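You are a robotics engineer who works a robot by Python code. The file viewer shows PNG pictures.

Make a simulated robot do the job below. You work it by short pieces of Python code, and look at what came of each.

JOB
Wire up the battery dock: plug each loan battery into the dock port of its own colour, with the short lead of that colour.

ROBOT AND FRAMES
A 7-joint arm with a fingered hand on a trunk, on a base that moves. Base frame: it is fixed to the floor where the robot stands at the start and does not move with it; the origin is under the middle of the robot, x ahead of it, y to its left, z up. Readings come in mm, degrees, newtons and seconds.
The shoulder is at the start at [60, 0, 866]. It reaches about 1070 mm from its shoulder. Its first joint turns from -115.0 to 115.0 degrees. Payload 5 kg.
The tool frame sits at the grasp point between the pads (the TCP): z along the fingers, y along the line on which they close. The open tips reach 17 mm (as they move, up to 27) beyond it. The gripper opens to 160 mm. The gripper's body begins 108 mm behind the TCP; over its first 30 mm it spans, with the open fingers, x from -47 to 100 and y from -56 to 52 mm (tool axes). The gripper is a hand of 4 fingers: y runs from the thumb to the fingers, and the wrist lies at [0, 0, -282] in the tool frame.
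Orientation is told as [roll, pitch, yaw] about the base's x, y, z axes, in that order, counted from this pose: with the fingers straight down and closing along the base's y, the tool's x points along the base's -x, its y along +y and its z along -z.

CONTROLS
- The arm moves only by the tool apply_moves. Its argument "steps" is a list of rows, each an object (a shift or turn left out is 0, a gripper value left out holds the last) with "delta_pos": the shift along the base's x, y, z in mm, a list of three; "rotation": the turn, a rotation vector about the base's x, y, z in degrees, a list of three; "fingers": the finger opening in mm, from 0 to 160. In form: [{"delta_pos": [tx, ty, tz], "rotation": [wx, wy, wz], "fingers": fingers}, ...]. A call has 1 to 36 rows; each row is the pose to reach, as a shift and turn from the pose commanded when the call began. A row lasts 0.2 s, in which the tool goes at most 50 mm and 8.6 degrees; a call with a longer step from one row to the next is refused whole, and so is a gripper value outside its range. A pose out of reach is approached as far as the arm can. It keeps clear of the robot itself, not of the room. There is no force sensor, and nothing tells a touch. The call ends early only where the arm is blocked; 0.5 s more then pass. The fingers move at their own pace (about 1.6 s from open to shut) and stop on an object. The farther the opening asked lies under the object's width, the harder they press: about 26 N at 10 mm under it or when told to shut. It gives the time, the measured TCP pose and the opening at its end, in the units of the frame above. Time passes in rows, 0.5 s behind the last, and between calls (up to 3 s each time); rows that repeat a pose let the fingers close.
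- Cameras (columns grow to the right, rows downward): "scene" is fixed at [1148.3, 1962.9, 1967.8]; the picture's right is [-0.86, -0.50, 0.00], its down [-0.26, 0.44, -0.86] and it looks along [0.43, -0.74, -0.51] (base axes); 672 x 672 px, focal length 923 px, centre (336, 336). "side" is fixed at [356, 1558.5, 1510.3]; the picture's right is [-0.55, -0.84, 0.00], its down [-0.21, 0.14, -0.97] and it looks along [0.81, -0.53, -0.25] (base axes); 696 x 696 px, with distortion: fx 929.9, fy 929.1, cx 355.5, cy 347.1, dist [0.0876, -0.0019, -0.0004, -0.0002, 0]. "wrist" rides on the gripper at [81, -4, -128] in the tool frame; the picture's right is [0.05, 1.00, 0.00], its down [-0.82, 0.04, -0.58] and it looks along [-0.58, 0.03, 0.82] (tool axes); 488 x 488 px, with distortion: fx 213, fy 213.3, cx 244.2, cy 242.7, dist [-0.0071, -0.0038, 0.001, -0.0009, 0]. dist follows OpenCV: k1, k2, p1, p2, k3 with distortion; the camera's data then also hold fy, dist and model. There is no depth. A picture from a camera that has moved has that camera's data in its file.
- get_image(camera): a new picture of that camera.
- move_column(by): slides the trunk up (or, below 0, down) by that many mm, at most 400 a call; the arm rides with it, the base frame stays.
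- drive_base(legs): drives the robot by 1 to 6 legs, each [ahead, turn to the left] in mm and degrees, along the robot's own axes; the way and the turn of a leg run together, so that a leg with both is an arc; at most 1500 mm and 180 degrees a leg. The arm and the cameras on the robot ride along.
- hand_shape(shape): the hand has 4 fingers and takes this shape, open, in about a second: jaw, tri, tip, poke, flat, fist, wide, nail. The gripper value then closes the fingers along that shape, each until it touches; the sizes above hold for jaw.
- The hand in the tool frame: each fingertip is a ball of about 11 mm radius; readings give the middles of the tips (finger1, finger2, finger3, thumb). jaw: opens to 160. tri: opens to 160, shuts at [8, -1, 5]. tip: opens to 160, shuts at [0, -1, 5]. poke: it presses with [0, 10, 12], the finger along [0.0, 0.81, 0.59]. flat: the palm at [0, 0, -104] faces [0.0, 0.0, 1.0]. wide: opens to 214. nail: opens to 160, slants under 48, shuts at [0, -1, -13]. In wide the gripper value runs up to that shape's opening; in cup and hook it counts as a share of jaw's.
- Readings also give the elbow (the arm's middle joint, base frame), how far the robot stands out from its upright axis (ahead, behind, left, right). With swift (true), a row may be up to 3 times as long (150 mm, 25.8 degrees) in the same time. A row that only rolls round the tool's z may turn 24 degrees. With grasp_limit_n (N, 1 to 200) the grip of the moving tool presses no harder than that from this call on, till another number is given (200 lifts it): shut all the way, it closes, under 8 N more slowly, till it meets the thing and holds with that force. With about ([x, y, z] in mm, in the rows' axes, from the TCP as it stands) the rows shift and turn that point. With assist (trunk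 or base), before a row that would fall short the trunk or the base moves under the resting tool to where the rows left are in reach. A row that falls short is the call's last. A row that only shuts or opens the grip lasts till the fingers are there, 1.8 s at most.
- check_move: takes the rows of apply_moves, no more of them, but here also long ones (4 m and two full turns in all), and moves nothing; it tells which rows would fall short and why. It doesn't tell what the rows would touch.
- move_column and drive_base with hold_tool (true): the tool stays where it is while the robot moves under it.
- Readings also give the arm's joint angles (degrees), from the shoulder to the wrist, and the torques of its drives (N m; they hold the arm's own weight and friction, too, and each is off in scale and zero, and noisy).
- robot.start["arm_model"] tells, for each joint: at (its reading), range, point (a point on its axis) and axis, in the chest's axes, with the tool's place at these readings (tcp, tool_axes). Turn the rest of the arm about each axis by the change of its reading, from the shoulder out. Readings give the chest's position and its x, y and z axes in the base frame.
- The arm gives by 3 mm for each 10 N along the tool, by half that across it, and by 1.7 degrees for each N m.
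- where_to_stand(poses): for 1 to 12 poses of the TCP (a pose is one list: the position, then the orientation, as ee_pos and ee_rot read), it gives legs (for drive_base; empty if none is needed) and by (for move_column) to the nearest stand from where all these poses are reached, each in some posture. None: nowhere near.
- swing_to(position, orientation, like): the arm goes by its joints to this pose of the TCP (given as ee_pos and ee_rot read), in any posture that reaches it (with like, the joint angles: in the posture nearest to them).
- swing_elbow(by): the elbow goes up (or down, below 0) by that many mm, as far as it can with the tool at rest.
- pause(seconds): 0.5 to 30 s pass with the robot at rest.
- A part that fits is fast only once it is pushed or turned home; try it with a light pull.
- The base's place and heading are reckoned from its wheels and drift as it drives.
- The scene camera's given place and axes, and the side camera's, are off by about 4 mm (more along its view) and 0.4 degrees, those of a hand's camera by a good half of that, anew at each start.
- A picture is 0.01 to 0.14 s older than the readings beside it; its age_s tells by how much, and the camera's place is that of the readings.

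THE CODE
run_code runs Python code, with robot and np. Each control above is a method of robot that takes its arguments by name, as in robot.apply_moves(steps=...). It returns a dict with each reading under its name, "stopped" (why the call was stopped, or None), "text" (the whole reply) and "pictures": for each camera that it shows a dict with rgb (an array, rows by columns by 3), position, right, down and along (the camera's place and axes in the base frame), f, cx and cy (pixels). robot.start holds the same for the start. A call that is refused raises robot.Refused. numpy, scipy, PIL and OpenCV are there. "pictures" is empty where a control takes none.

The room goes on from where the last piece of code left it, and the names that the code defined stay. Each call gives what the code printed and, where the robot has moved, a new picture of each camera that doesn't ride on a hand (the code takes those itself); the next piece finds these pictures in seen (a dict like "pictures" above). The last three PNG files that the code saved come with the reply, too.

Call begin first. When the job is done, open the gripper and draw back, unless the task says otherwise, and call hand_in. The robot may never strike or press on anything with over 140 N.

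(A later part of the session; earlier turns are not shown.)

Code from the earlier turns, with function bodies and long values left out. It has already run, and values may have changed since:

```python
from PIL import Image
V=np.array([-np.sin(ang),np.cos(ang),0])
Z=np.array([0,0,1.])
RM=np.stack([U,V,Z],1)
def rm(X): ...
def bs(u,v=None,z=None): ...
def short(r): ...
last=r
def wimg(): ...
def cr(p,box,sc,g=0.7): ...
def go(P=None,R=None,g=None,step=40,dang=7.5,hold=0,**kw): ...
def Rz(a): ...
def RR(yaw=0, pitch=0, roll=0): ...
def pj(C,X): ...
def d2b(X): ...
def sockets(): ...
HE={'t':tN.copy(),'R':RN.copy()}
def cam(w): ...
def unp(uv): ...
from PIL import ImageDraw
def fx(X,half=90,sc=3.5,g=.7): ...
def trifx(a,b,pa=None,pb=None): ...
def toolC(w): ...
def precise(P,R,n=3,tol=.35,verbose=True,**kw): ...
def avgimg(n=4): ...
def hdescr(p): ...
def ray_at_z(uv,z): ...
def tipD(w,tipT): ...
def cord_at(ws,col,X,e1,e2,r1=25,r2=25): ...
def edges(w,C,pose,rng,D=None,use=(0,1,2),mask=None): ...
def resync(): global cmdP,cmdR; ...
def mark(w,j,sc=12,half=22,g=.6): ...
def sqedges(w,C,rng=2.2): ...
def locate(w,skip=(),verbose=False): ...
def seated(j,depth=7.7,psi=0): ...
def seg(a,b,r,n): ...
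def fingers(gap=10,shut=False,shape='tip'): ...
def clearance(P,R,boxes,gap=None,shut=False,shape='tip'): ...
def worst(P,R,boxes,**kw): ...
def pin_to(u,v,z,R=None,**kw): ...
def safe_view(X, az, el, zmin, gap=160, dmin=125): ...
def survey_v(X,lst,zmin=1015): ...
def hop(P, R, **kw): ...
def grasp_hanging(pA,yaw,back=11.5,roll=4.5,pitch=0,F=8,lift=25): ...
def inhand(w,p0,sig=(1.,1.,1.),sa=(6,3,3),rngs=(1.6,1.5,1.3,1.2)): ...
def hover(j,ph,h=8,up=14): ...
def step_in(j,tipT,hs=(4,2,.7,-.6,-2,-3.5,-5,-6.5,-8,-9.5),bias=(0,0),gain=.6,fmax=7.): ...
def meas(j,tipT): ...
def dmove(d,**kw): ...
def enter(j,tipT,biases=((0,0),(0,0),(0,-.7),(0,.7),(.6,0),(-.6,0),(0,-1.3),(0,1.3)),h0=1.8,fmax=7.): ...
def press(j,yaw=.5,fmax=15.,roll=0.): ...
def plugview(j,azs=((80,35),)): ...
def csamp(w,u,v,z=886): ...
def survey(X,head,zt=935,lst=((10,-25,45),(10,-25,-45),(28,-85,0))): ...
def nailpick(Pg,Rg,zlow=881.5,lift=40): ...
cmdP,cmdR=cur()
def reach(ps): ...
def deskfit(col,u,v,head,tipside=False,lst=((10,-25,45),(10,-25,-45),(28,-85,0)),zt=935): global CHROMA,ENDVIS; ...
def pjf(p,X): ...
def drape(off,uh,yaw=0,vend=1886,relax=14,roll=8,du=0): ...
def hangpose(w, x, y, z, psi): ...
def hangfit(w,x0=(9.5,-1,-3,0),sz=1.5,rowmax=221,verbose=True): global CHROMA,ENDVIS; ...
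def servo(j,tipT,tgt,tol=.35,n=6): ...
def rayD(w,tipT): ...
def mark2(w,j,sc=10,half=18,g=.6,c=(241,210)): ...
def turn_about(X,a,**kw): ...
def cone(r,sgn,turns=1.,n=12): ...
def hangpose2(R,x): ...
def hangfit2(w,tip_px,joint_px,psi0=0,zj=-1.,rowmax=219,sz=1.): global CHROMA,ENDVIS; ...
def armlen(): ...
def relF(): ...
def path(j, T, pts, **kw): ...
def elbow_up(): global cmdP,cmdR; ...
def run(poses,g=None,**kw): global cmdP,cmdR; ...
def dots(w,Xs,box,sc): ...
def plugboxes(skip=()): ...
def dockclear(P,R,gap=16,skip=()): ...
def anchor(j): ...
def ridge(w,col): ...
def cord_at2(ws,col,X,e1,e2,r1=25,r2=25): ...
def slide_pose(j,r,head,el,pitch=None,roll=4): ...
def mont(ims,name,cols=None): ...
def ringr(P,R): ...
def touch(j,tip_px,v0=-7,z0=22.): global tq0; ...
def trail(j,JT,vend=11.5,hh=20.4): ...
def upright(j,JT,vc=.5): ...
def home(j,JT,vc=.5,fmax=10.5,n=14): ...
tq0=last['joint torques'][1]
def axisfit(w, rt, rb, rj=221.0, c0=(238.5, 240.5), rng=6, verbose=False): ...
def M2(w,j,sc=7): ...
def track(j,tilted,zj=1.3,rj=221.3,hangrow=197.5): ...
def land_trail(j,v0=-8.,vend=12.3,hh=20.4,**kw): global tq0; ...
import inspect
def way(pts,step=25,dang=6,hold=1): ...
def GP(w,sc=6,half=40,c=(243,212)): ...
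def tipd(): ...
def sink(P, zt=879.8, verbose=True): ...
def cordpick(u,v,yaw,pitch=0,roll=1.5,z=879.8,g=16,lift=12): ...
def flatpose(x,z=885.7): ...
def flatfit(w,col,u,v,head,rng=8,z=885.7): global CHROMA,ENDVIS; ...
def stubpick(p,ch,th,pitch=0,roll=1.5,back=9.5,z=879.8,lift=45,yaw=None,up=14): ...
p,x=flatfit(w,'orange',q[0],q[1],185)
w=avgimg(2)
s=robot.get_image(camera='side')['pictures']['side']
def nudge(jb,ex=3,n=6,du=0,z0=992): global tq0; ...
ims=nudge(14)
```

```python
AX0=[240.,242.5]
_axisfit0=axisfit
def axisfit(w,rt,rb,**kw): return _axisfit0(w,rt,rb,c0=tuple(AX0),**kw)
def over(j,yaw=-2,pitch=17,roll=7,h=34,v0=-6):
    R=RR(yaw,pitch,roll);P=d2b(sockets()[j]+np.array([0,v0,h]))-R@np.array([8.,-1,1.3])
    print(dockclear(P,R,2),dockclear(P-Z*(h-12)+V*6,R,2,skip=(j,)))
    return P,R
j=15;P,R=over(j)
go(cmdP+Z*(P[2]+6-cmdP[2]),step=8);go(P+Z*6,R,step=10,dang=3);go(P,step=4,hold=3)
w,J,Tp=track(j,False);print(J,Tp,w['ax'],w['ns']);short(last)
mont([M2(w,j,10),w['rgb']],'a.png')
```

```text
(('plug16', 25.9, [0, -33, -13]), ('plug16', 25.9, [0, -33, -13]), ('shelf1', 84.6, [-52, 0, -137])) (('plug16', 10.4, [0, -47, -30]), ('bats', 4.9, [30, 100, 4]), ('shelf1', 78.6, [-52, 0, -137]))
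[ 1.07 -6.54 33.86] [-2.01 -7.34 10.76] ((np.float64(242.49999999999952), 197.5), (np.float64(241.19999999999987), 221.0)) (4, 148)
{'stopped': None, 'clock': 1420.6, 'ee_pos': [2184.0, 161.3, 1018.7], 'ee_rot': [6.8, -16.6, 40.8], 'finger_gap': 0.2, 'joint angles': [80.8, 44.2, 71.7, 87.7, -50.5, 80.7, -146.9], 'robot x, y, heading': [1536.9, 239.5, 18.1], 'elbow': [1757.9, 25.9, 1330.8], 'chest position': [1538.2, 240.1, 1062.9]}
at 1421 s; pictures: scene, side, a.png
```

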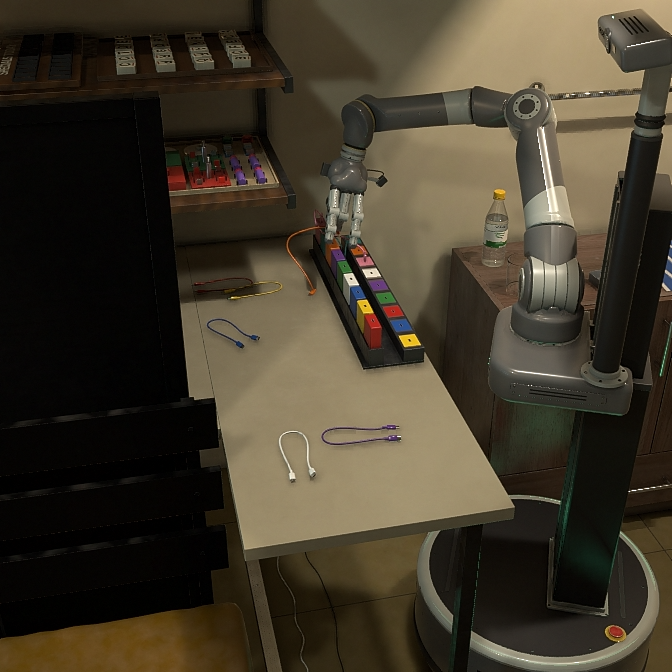

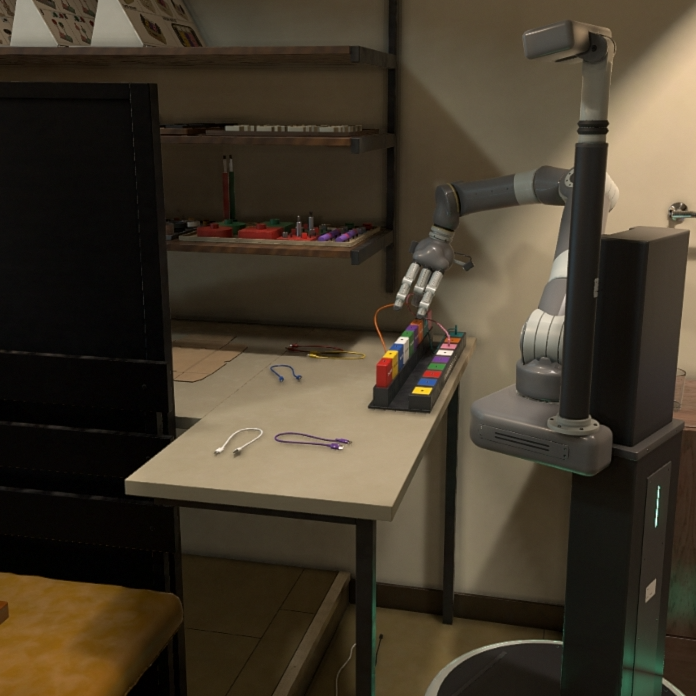

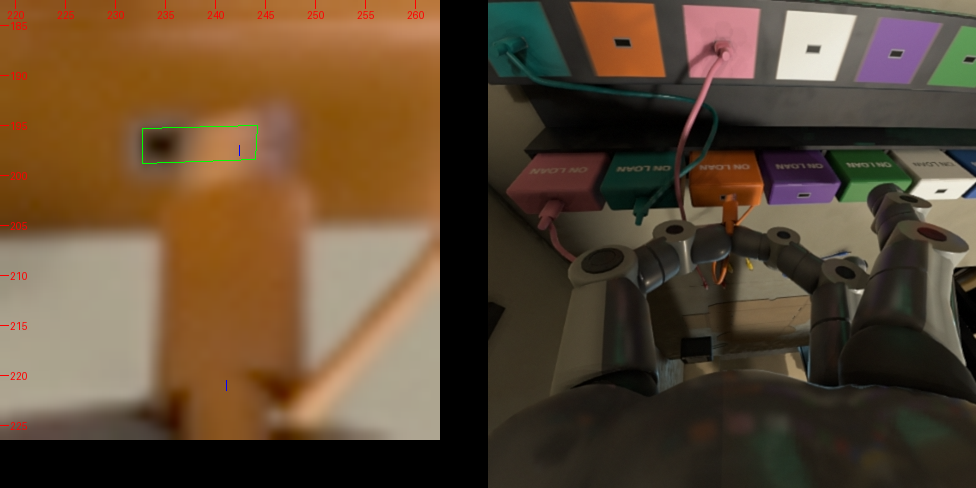

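```python
w,J,Tp,ims=land_trail(j,v0=-5.,hangrow=195.5);print(w['ax']);mont(ims,'a.png')
```

```text
hang [ 2.56 -4.95 25.94] [ 1.86 -7.78  2.84]
  trail [-1.41  7.07 20.29] tip u -2.74
  trail [ 1.51  8.65 20.89] tip u 0.05
  trail [-0.14 11.24 20.86] tip u -0.51
  trail [ 0.34 12.3  20.43] tip u 0.00
((np.float64(240.39999999999964), 188.0), (np.float64(241.89999999999984), 221.0))
at 1429 s; pictures: scene, side, a.png
```

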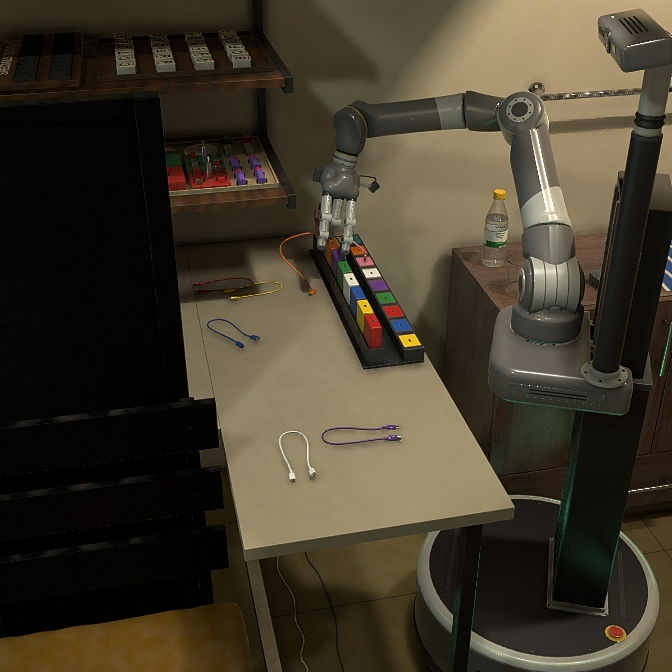

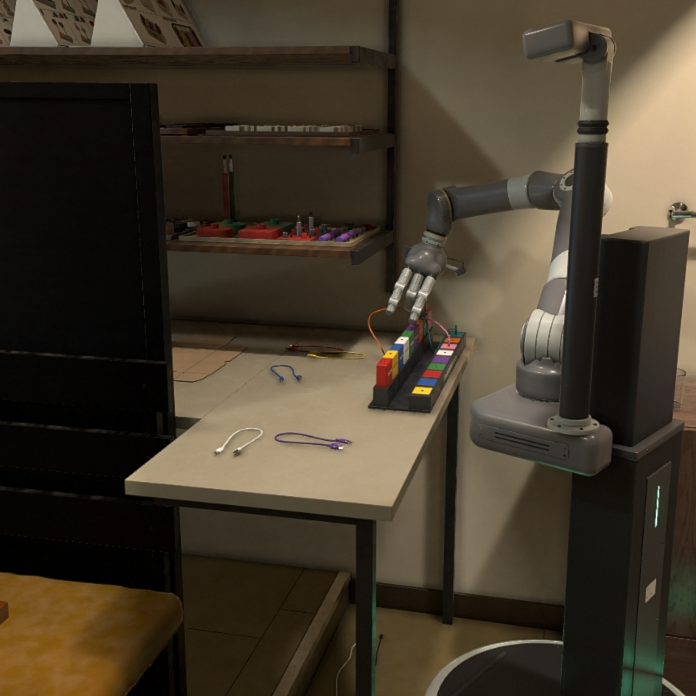

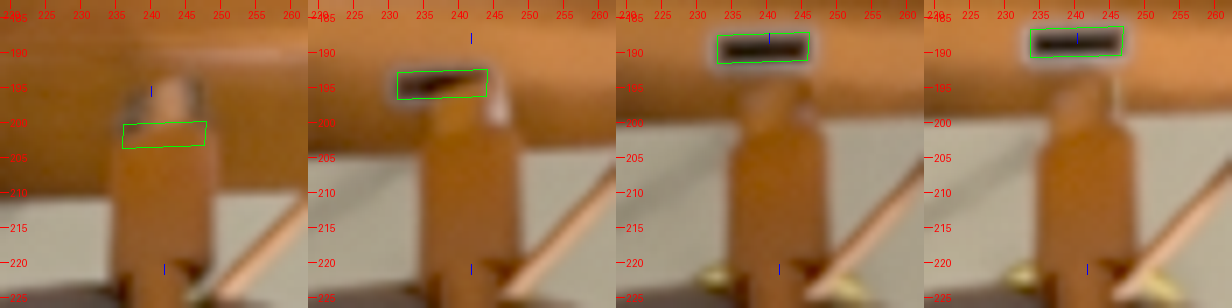

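```python
JT=ray_at_z((241.7,221.3),1.3)
dmove([0,0,3]);w,t_=servo(j,JT,[0,-3,21],n=4,tol=.6);ims=[M2(w,j)];tq0=last['joint torques'][1];print(t_)
for k in range(7):
    dmove([-t_[0]*.4,1.2,-1.]);w,t_=meas(j,JT);ims.append(M2(w,j));print(t_,'%.1f'%relF())
    if relF()>3:break
mont(ims,'a.png')
```

```text
[ 0.36 -2.52 21.4 ]
[ 0.73 -1.36 20.11] 0.6
[ 0.11 -0.29 19.12] 0.6
[-0.48  0.81 19.01] 0.9
[ 0.17  2.32 17.12] 0.9
[-0.4   3.6  16.17] 0.2
[-0.21  4.77 15.2 ] 0.1
[ 0.08  5.34 14.8 ] 0.5
at 1437 s; pictures: scene, side, a.png
```

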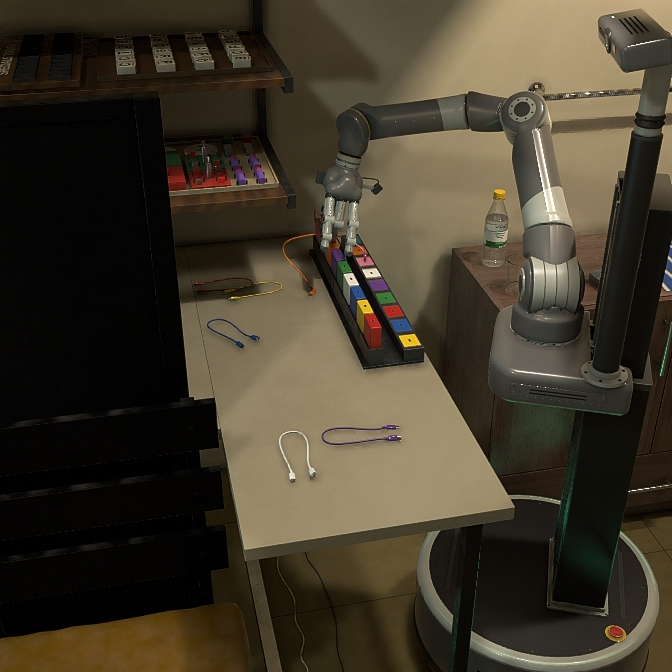

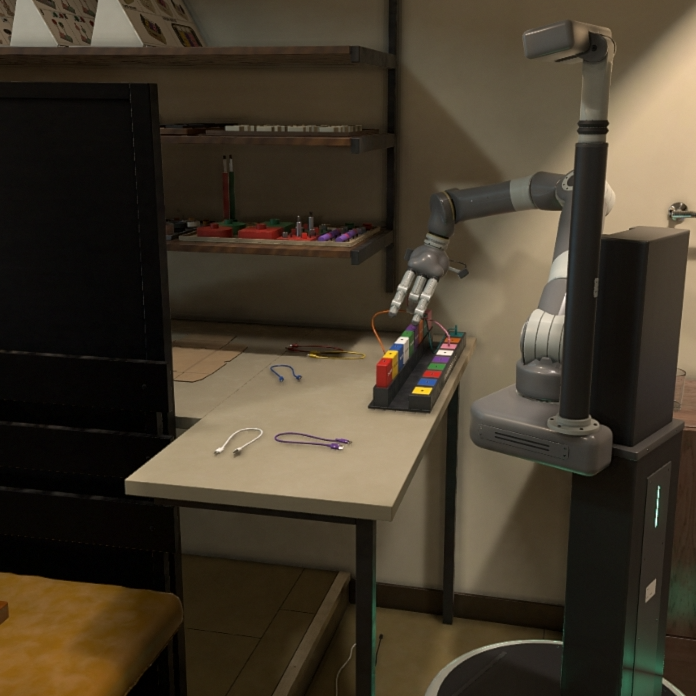

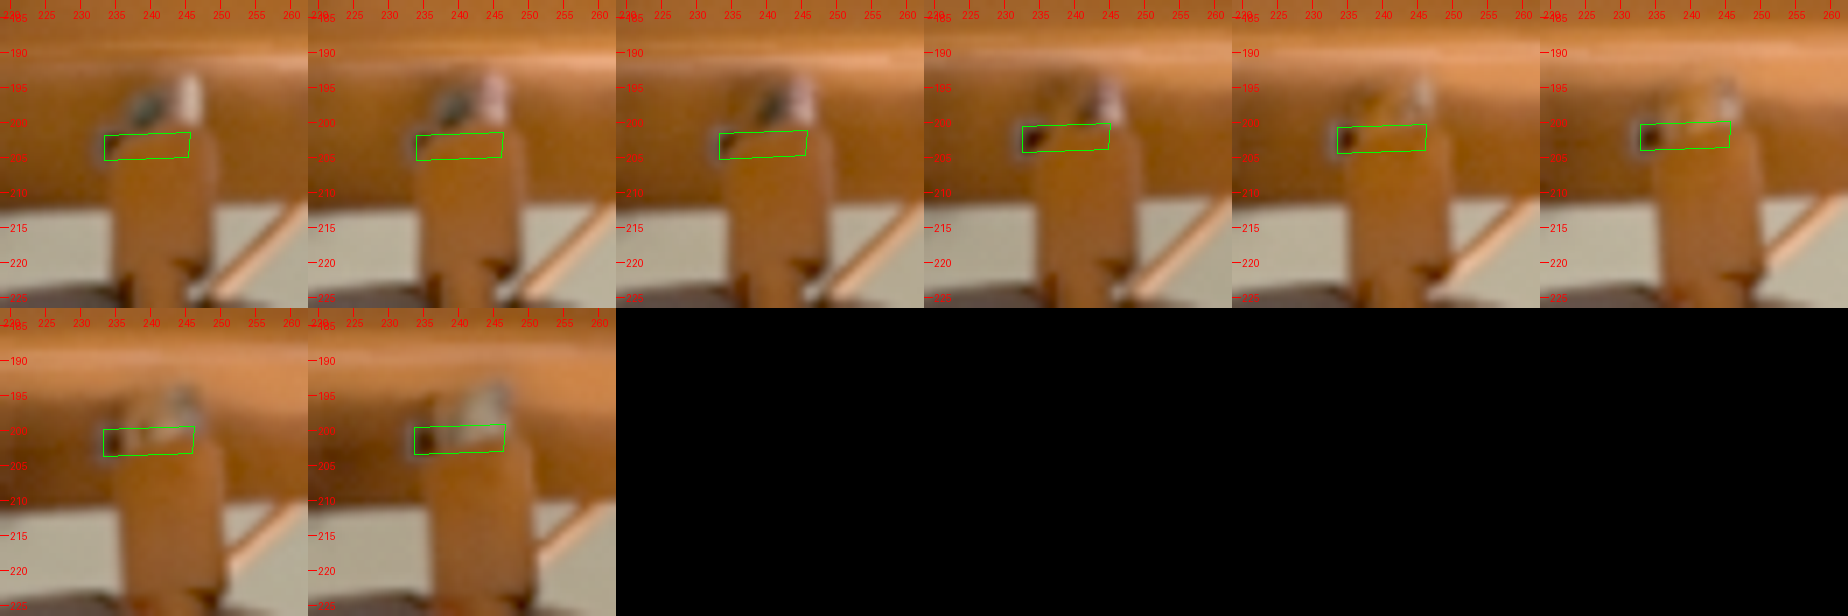

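```python
ims=[]
for k in range(8):
    dmove([(1.3-t_[0])*.6,1.1,(15.3-t_[2])*.5]);w,t_=meas(j,JT);ims.append(M2(w,j,10));print(t_,'%.1f'%relF())
    if relF()>3:break
mont(ims,'a.png')
```

```text
[ 0.25  6.7  14.84] 0.8
[ 1.55  7.62 14.77] 0.9
[ 0.74  8.95 14.8 ] -1.0
[ 1.22  9.65 14.75] 0.0
[ 1.87 11.35 15.15] -0.8
[ 1.12 12.56 15.13] -0.5
[ 1.14 12.54 15.14] -0.4
[ 1.61 13.98 15.25] -0.2
at 1442 s; pictures: scene, side, a.png
```

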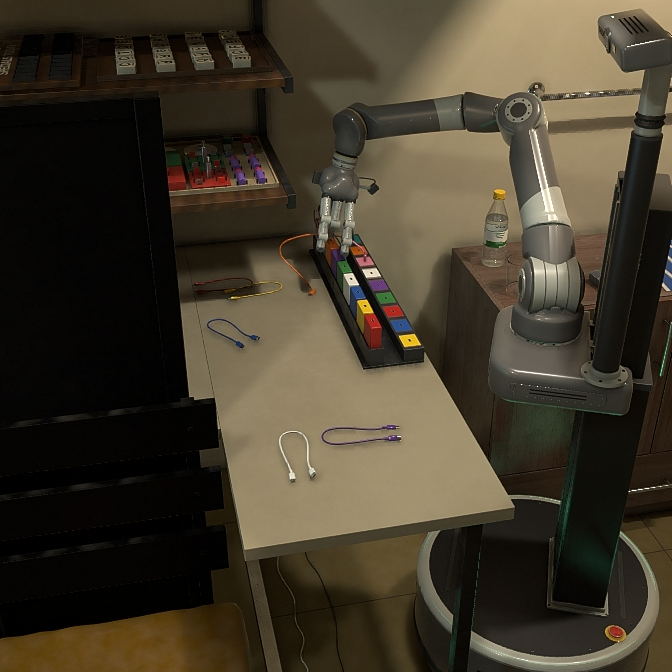

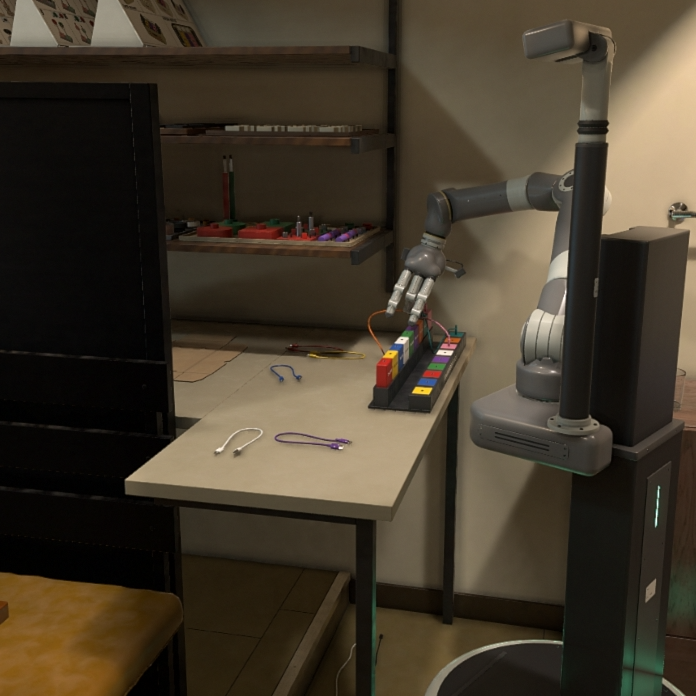

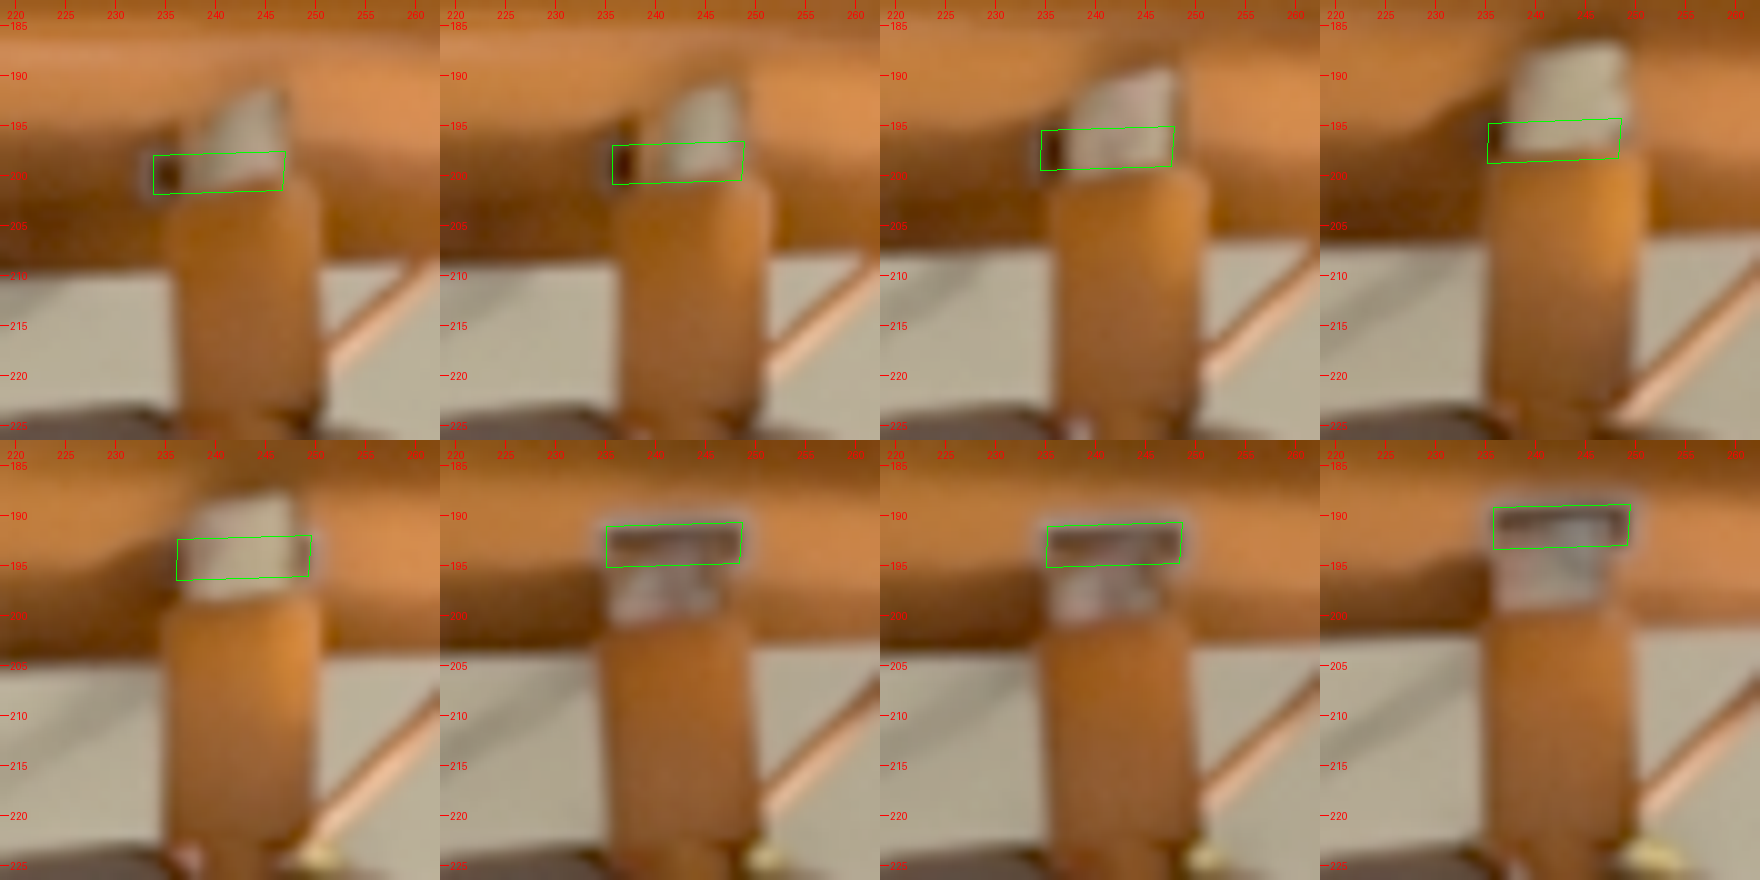

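```python
JT=ray_at_z((242.6,223.3),-4.5);print(JT)
ims=upright(j,JT);mont(ims,'a.png')
```

```text
[ 9.72 -0.83 -4.5 ]
  up [ 0.37  8.38 21.21] 0.1
  up [ 0.88  6.37 20.49] 0.8
  up [ 0.29  2.63 20.93] 0.4
  up [ 0.1   0.27 21.34] 0.5
at 1445 s; pictures: scene, side, a.png
```

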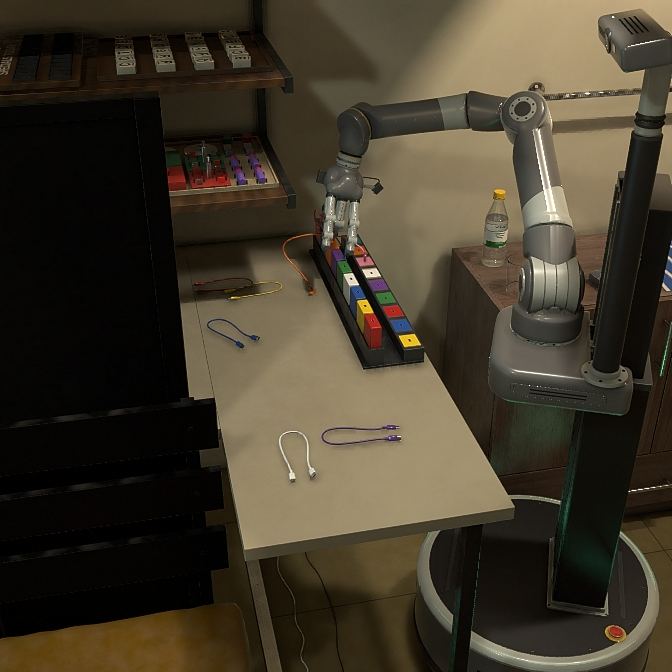

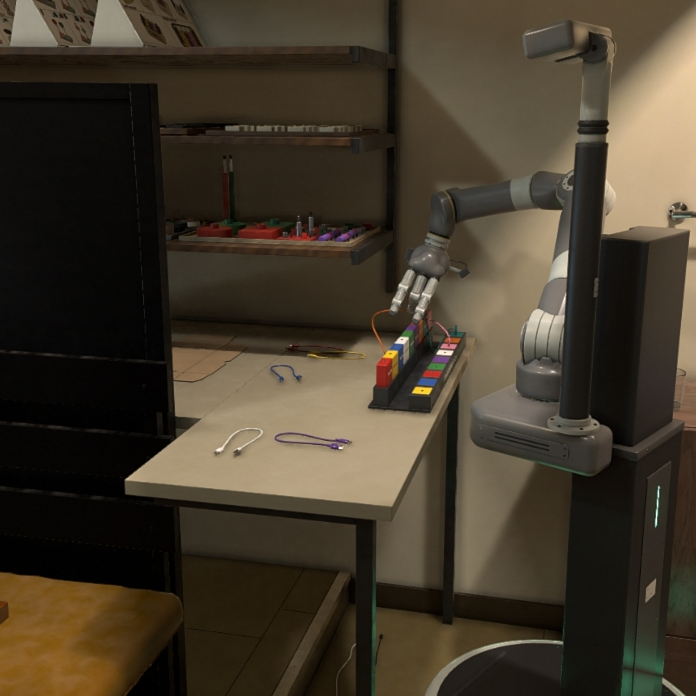

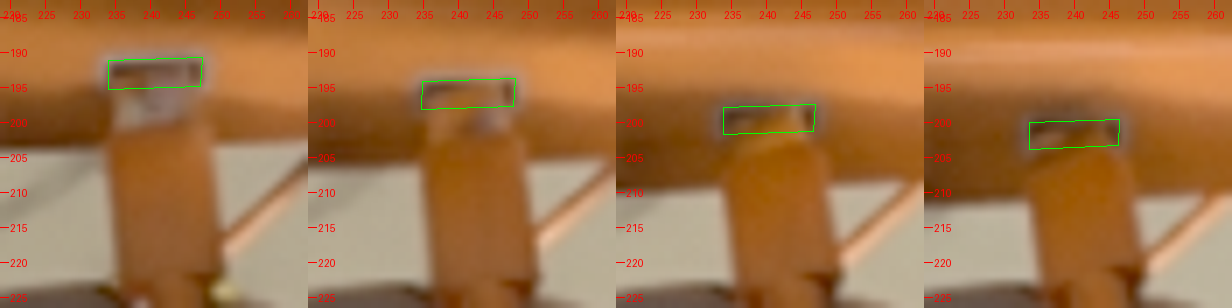

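```python
w=avgimg(6);locate(w,skip=(j,))
def stretch(w,box=(222,188,262,232),sc=18):
    a=w['rgb'][box[1]:box[3],box[0]:box[2]].astype(float);lo,hi=np.percentile(a,[1,80]);a=np.clip((a-lo)/(hi-lo),0,1)*255
    return np.array(Image.fromarray(a.astype(np.uint8)).resize((a.shape[1]*sc,a.shape[0]*sc),Image.BICUBIC))
mont([M2(w,j,18),stretch(w)],'a.png');mont(fx(d2b(sockets()[j])+Z*12,half=18,sc=14),'f.png')
```

```text
at 1445 s; pictures: a.png, f.png
```

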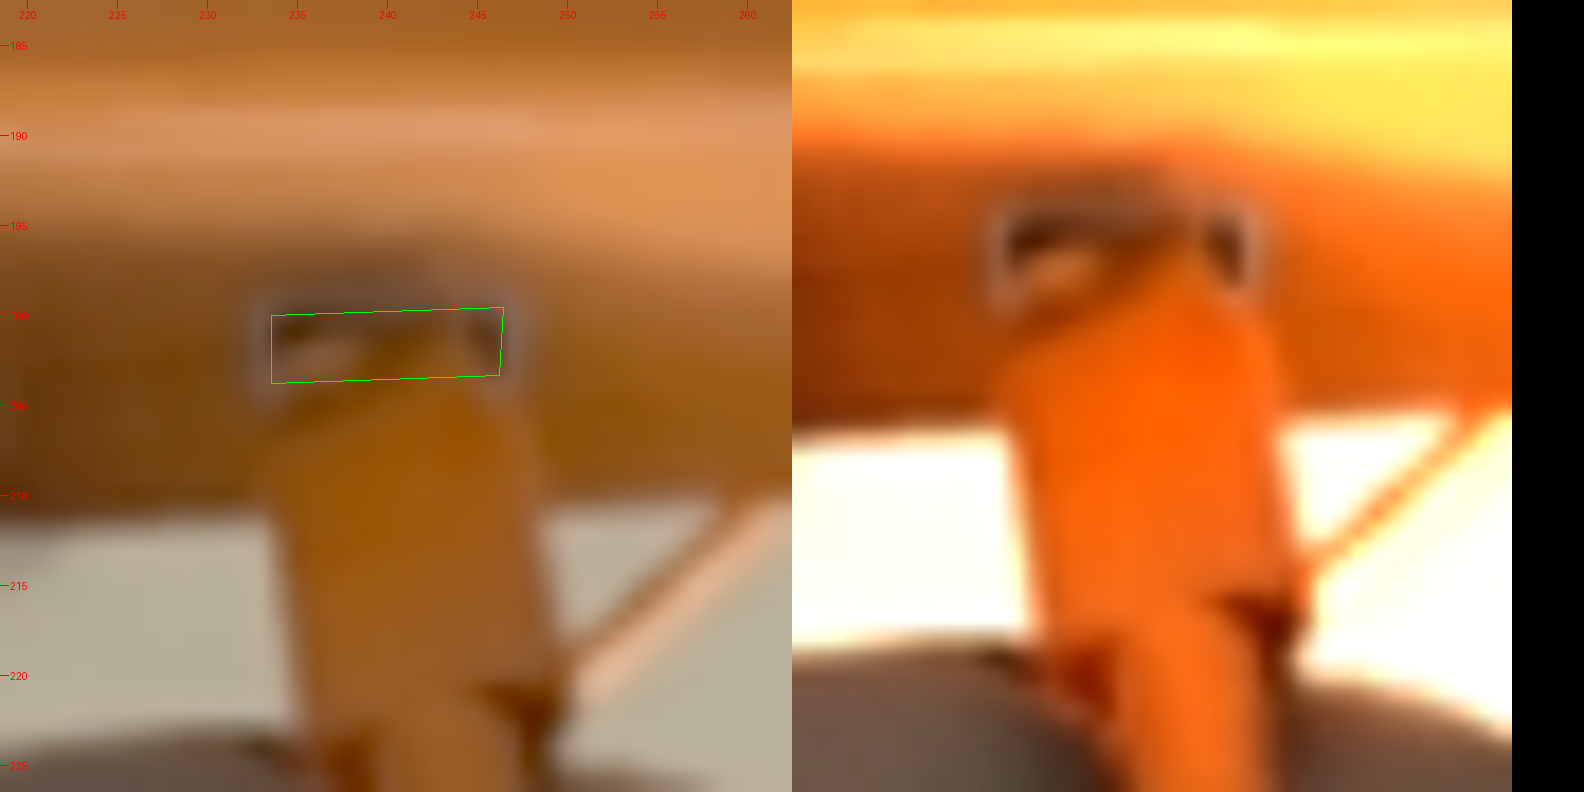

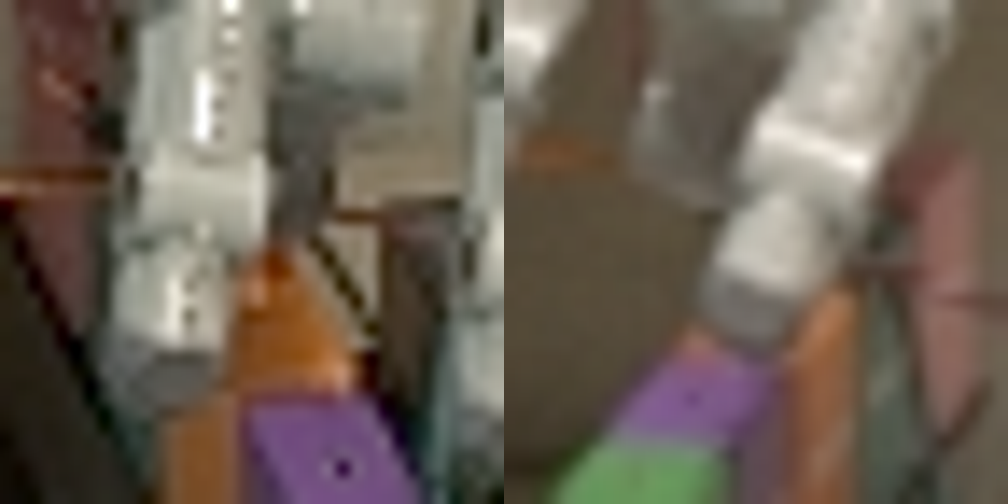

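```python
def spin(a,T,**kw):
    X=cmdP+cmdR@T;Rn=Rz(a)@cmdR;return go(X-Rn@T,Rn,dang=2.5,step=3,hold=1,**kw)
ims=[]
for k in range(4):
    spin(-5.5,JT);w,t_=meas(j,JT);e=np.array([0,.5,20.8])-t_;dmove(e*.6);w,t_=meas(j,JT);ims.append(M2(w,j,10));print(t_,'%.1f'%relF(),w['ns'],dockclear(cmdP,cmdR,2)[1])
mont(ims,'a.png')
```

```text
[-0.33  0.64 21.31] 1.6 (3, 97) ('bats', 7.1, [30, 100, 4])
[-0.06  0.26 20.99] 1.7 (1, 95) ('bats', 7.1, [30, 100, 4])
[-0.    0.39 21.07] 2.5 (0, 89) ('bats', 6.8, [30, 100, 4])
[ 0.02  0.24 20.63] 3.5 (1, 89) ('bats', 8.6, [30, 100, 4])
at 1452 s; pictures: scene, side, a.png
```

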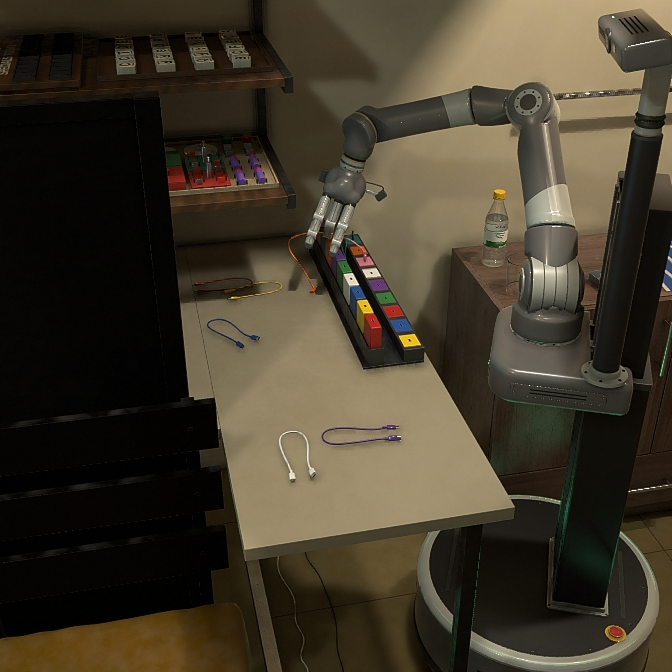

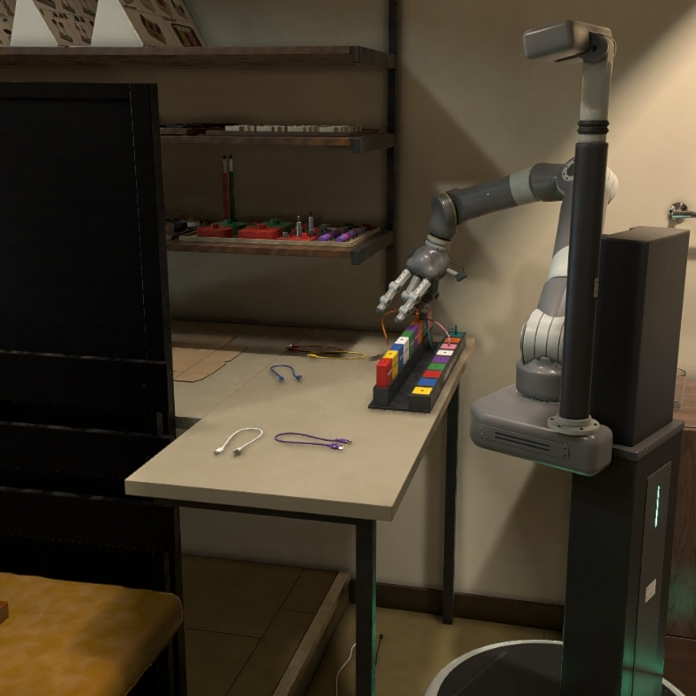

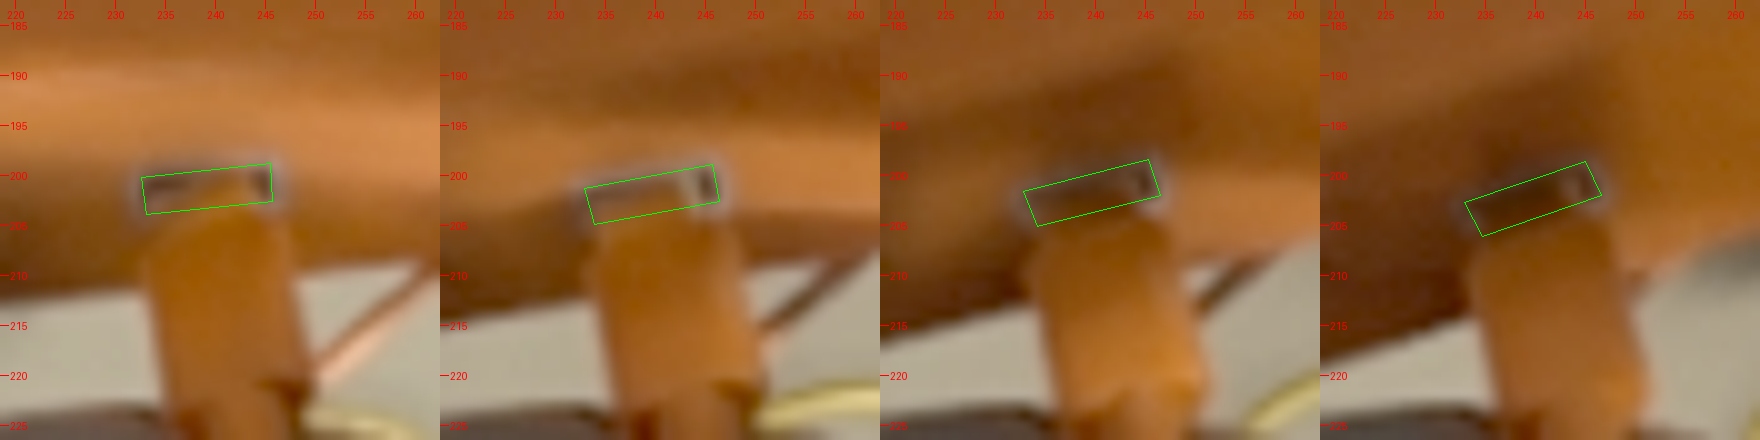

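```python
def ZM(w,j,sc=14,box=(226,190,258,228),pc=75):
    a=w['rgb'][box[1]:box[3],box[0]:box[2]].astype(float);hi=np.percentile(a.max(-1),pc)*1.15;lo=a.min();a=np.clip((a-lo)/(hi-lo),0,1)**.75*255
    im=Image.fromarray(a.astype(np.uint8)).resize((a.shape[1]*sc,a.shape[0]*sc),Image.BICUBIC);d=ImageDraw.Draw(im);C=cam(w);S=sockets()[j]
    T=lambda q:[tuple((x+.5-box[:2])*sc) for x in q]
    for sx in (-1,1):
        d.line(T(pj(C,d2b(S+np.array([[sx*4.1,-3,0],[sx*4.1,-6,0]])))),fill=(0,255,0))
        for sy in(-1,1): d.line(T(pj(C,d2b(S+np.array([[sx*6.5,sy*1.25,0],[sx*9,sy*1.25,0]])))),fill=(0,255,0))
    for k in range(box[0],box[2]):
        if k%5==0:x=(k+.5-box[0])*sc;d.line([(x,0),(x,6)],fill='cyan');d.text((x-8,7),str(k),fill='cyan')
    for k in range(box[1],box[3]):
        if k%5==0:y=(k+.5-box[1])*sc;d.line([(0,y),(6,y)],fill='cyan');d.text((8,y-5),str(k),fill='cyan')
    return np.array(im)
def look(j,T,n=4):
    w=avgimg(n);locate(w,skip=(j,));t_=tipD(w,T)-sockets()[j];print(t_,'%.1f'%relF());return w,t_
w,t_=look(j,JT);ims=[ZM(w,j)]
for dz in (1.5,1.5,1.5):
    dmove([0,0,dz]);w,t_=look(j,JT);ims.append(ZM(w,j))
mont(ims,'a.png')
```

```text
[ 0.02  0.24 20.64] 3.5
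[ 0.07  0.35 21.73] 3.8
[ 0.28  0.3  22.84] 1.7
[-0.51  0.64 24.63] 2.7
at 1455 s; pictures: scene, side, a.png
```

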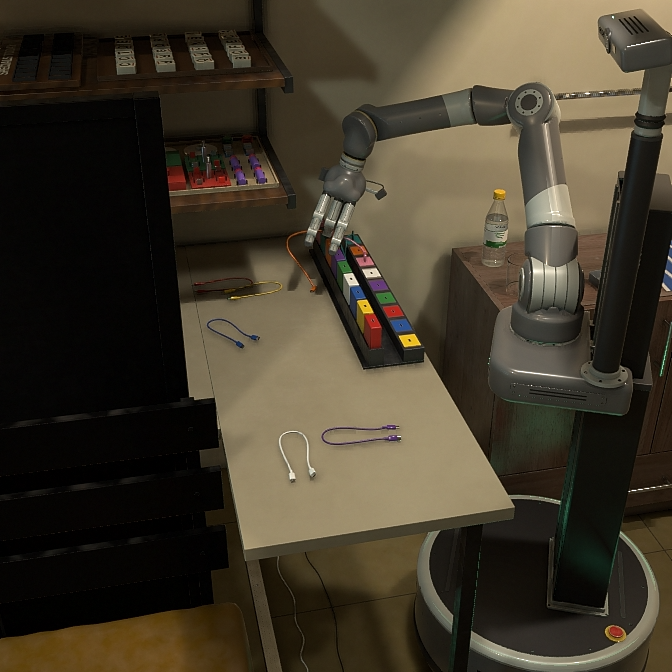

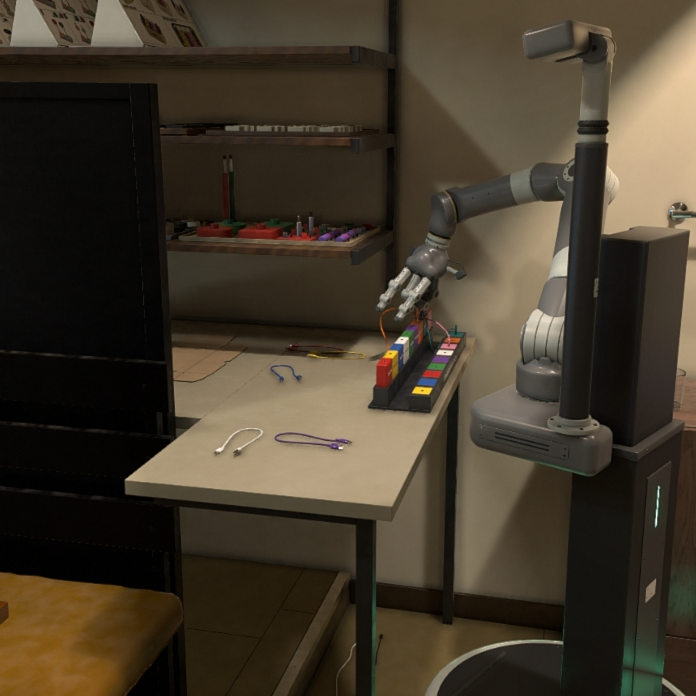

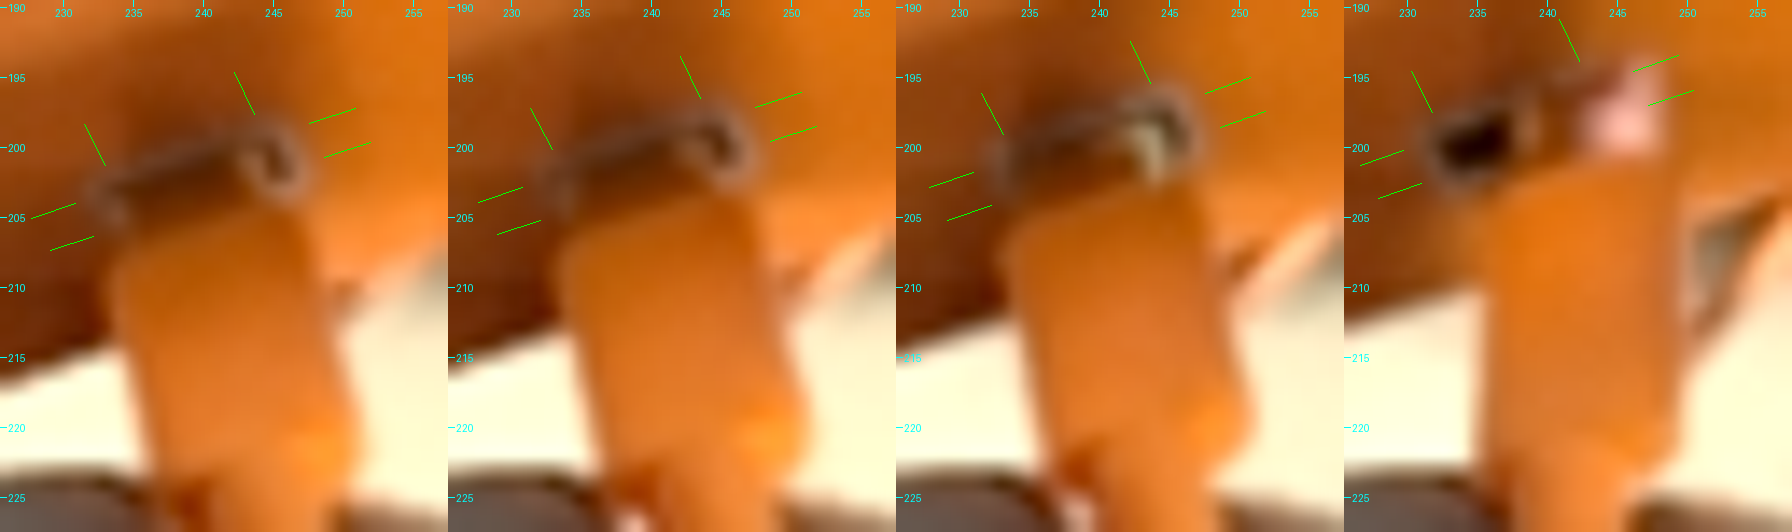

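```python
def tipon(Jt,px,L=23.1):
    d=HE['R']@unp(px);d/=np.linalg.norm(d);o=HE['t']-Jt;b=o@d;s=-b+np.sqrt(max(b*b-(o@o-L*L),0));return HE['t']+d*s
JR=ray_at_z((242.,221.5),-3);TT=tipon(JR,(243.0,196.6));print(JR,TT,cmdR@(TT-JR)@RM)
dmove([0,0,1.5]);w,t_=servo(j,TT,[0,-.8,2.],tol=.25,n=8);w,t_=look(j,TT);ims=[ZM(w,j)]
for k in range(3):
    dmove([-t_[0]*.6,(-.6-t_[1])*.6,-1.3]);w,t_=look(j,TT);ims.append(ZM(w,j))
mont(ims,'a.png')
```

```text
[10.23 -1.27 -3.  ] [19.13 -1.09 18.32] [ -3.48  -1.01 -22.81]
[ 0.24 -0.95  1.76] 2.4
[-0.57 -0.71  0.8 ] 1.9
[-0.3  -0.72 -1.22] 2.4
[ 0.57 -0.87 -2.22] 2.8
at 1459 s; pictures: scene, side, a.png
```

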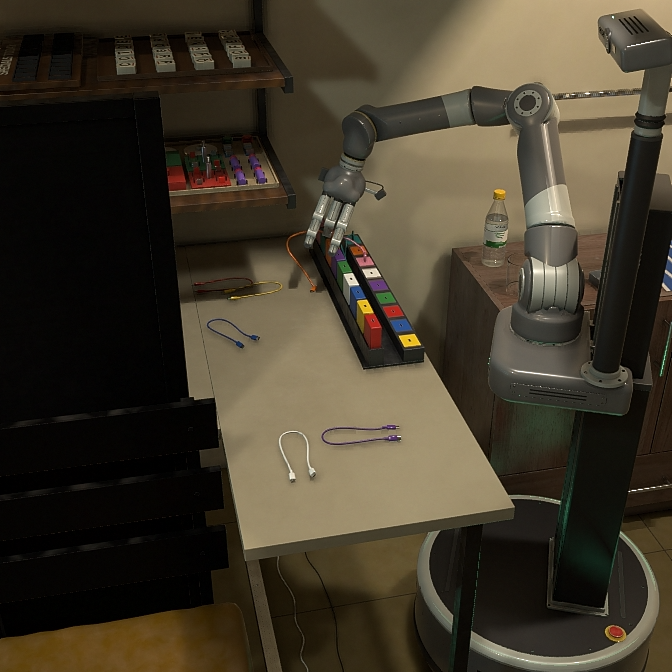

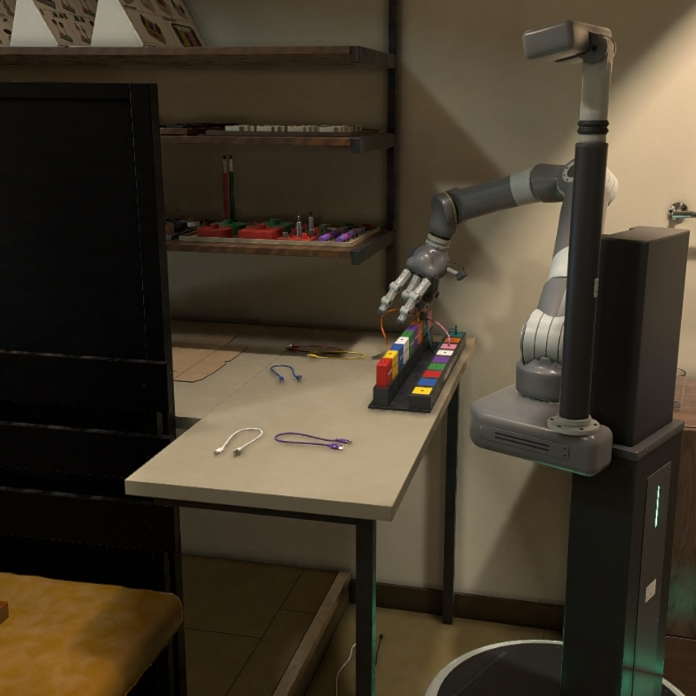

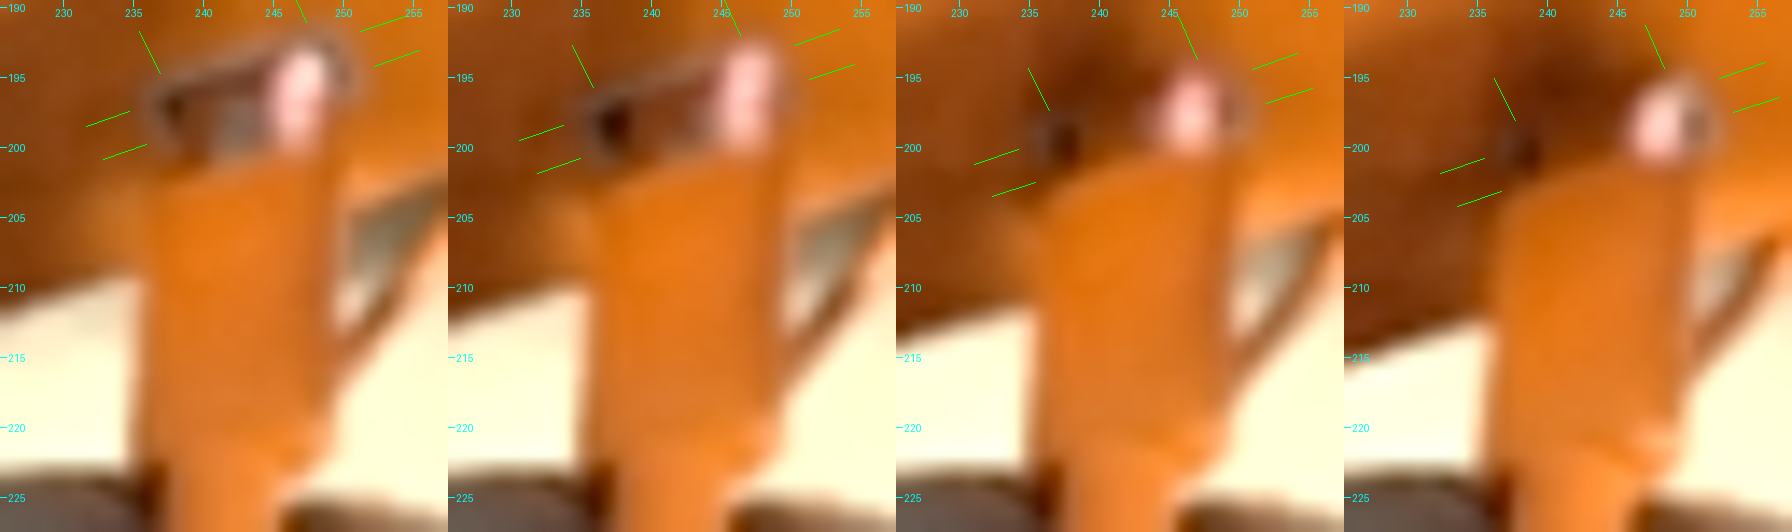

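```python
JT=ray_at_z((243.,222.5),-4.);w,t_=look(j,JT);ims=[]
for tg in ((1.6,1.2,20.6),(0,.7,20.3),(0,.5,19.)):
    dmove((np.array(tg)-t_)*.85);w,t_=look(j,JT);ims.append(ZM(w,j))
mont(ims,'a.png')
```

```text
[ 3.49  0.3  21.66] 2.8
[ 2.33  1.39 20.31] 3.3
[ 0.01  0.57 20.71] 2.7
[ 0.2   0.61 19.71] 4.5
at 1461 s; pictures: scene, side, a.png
```

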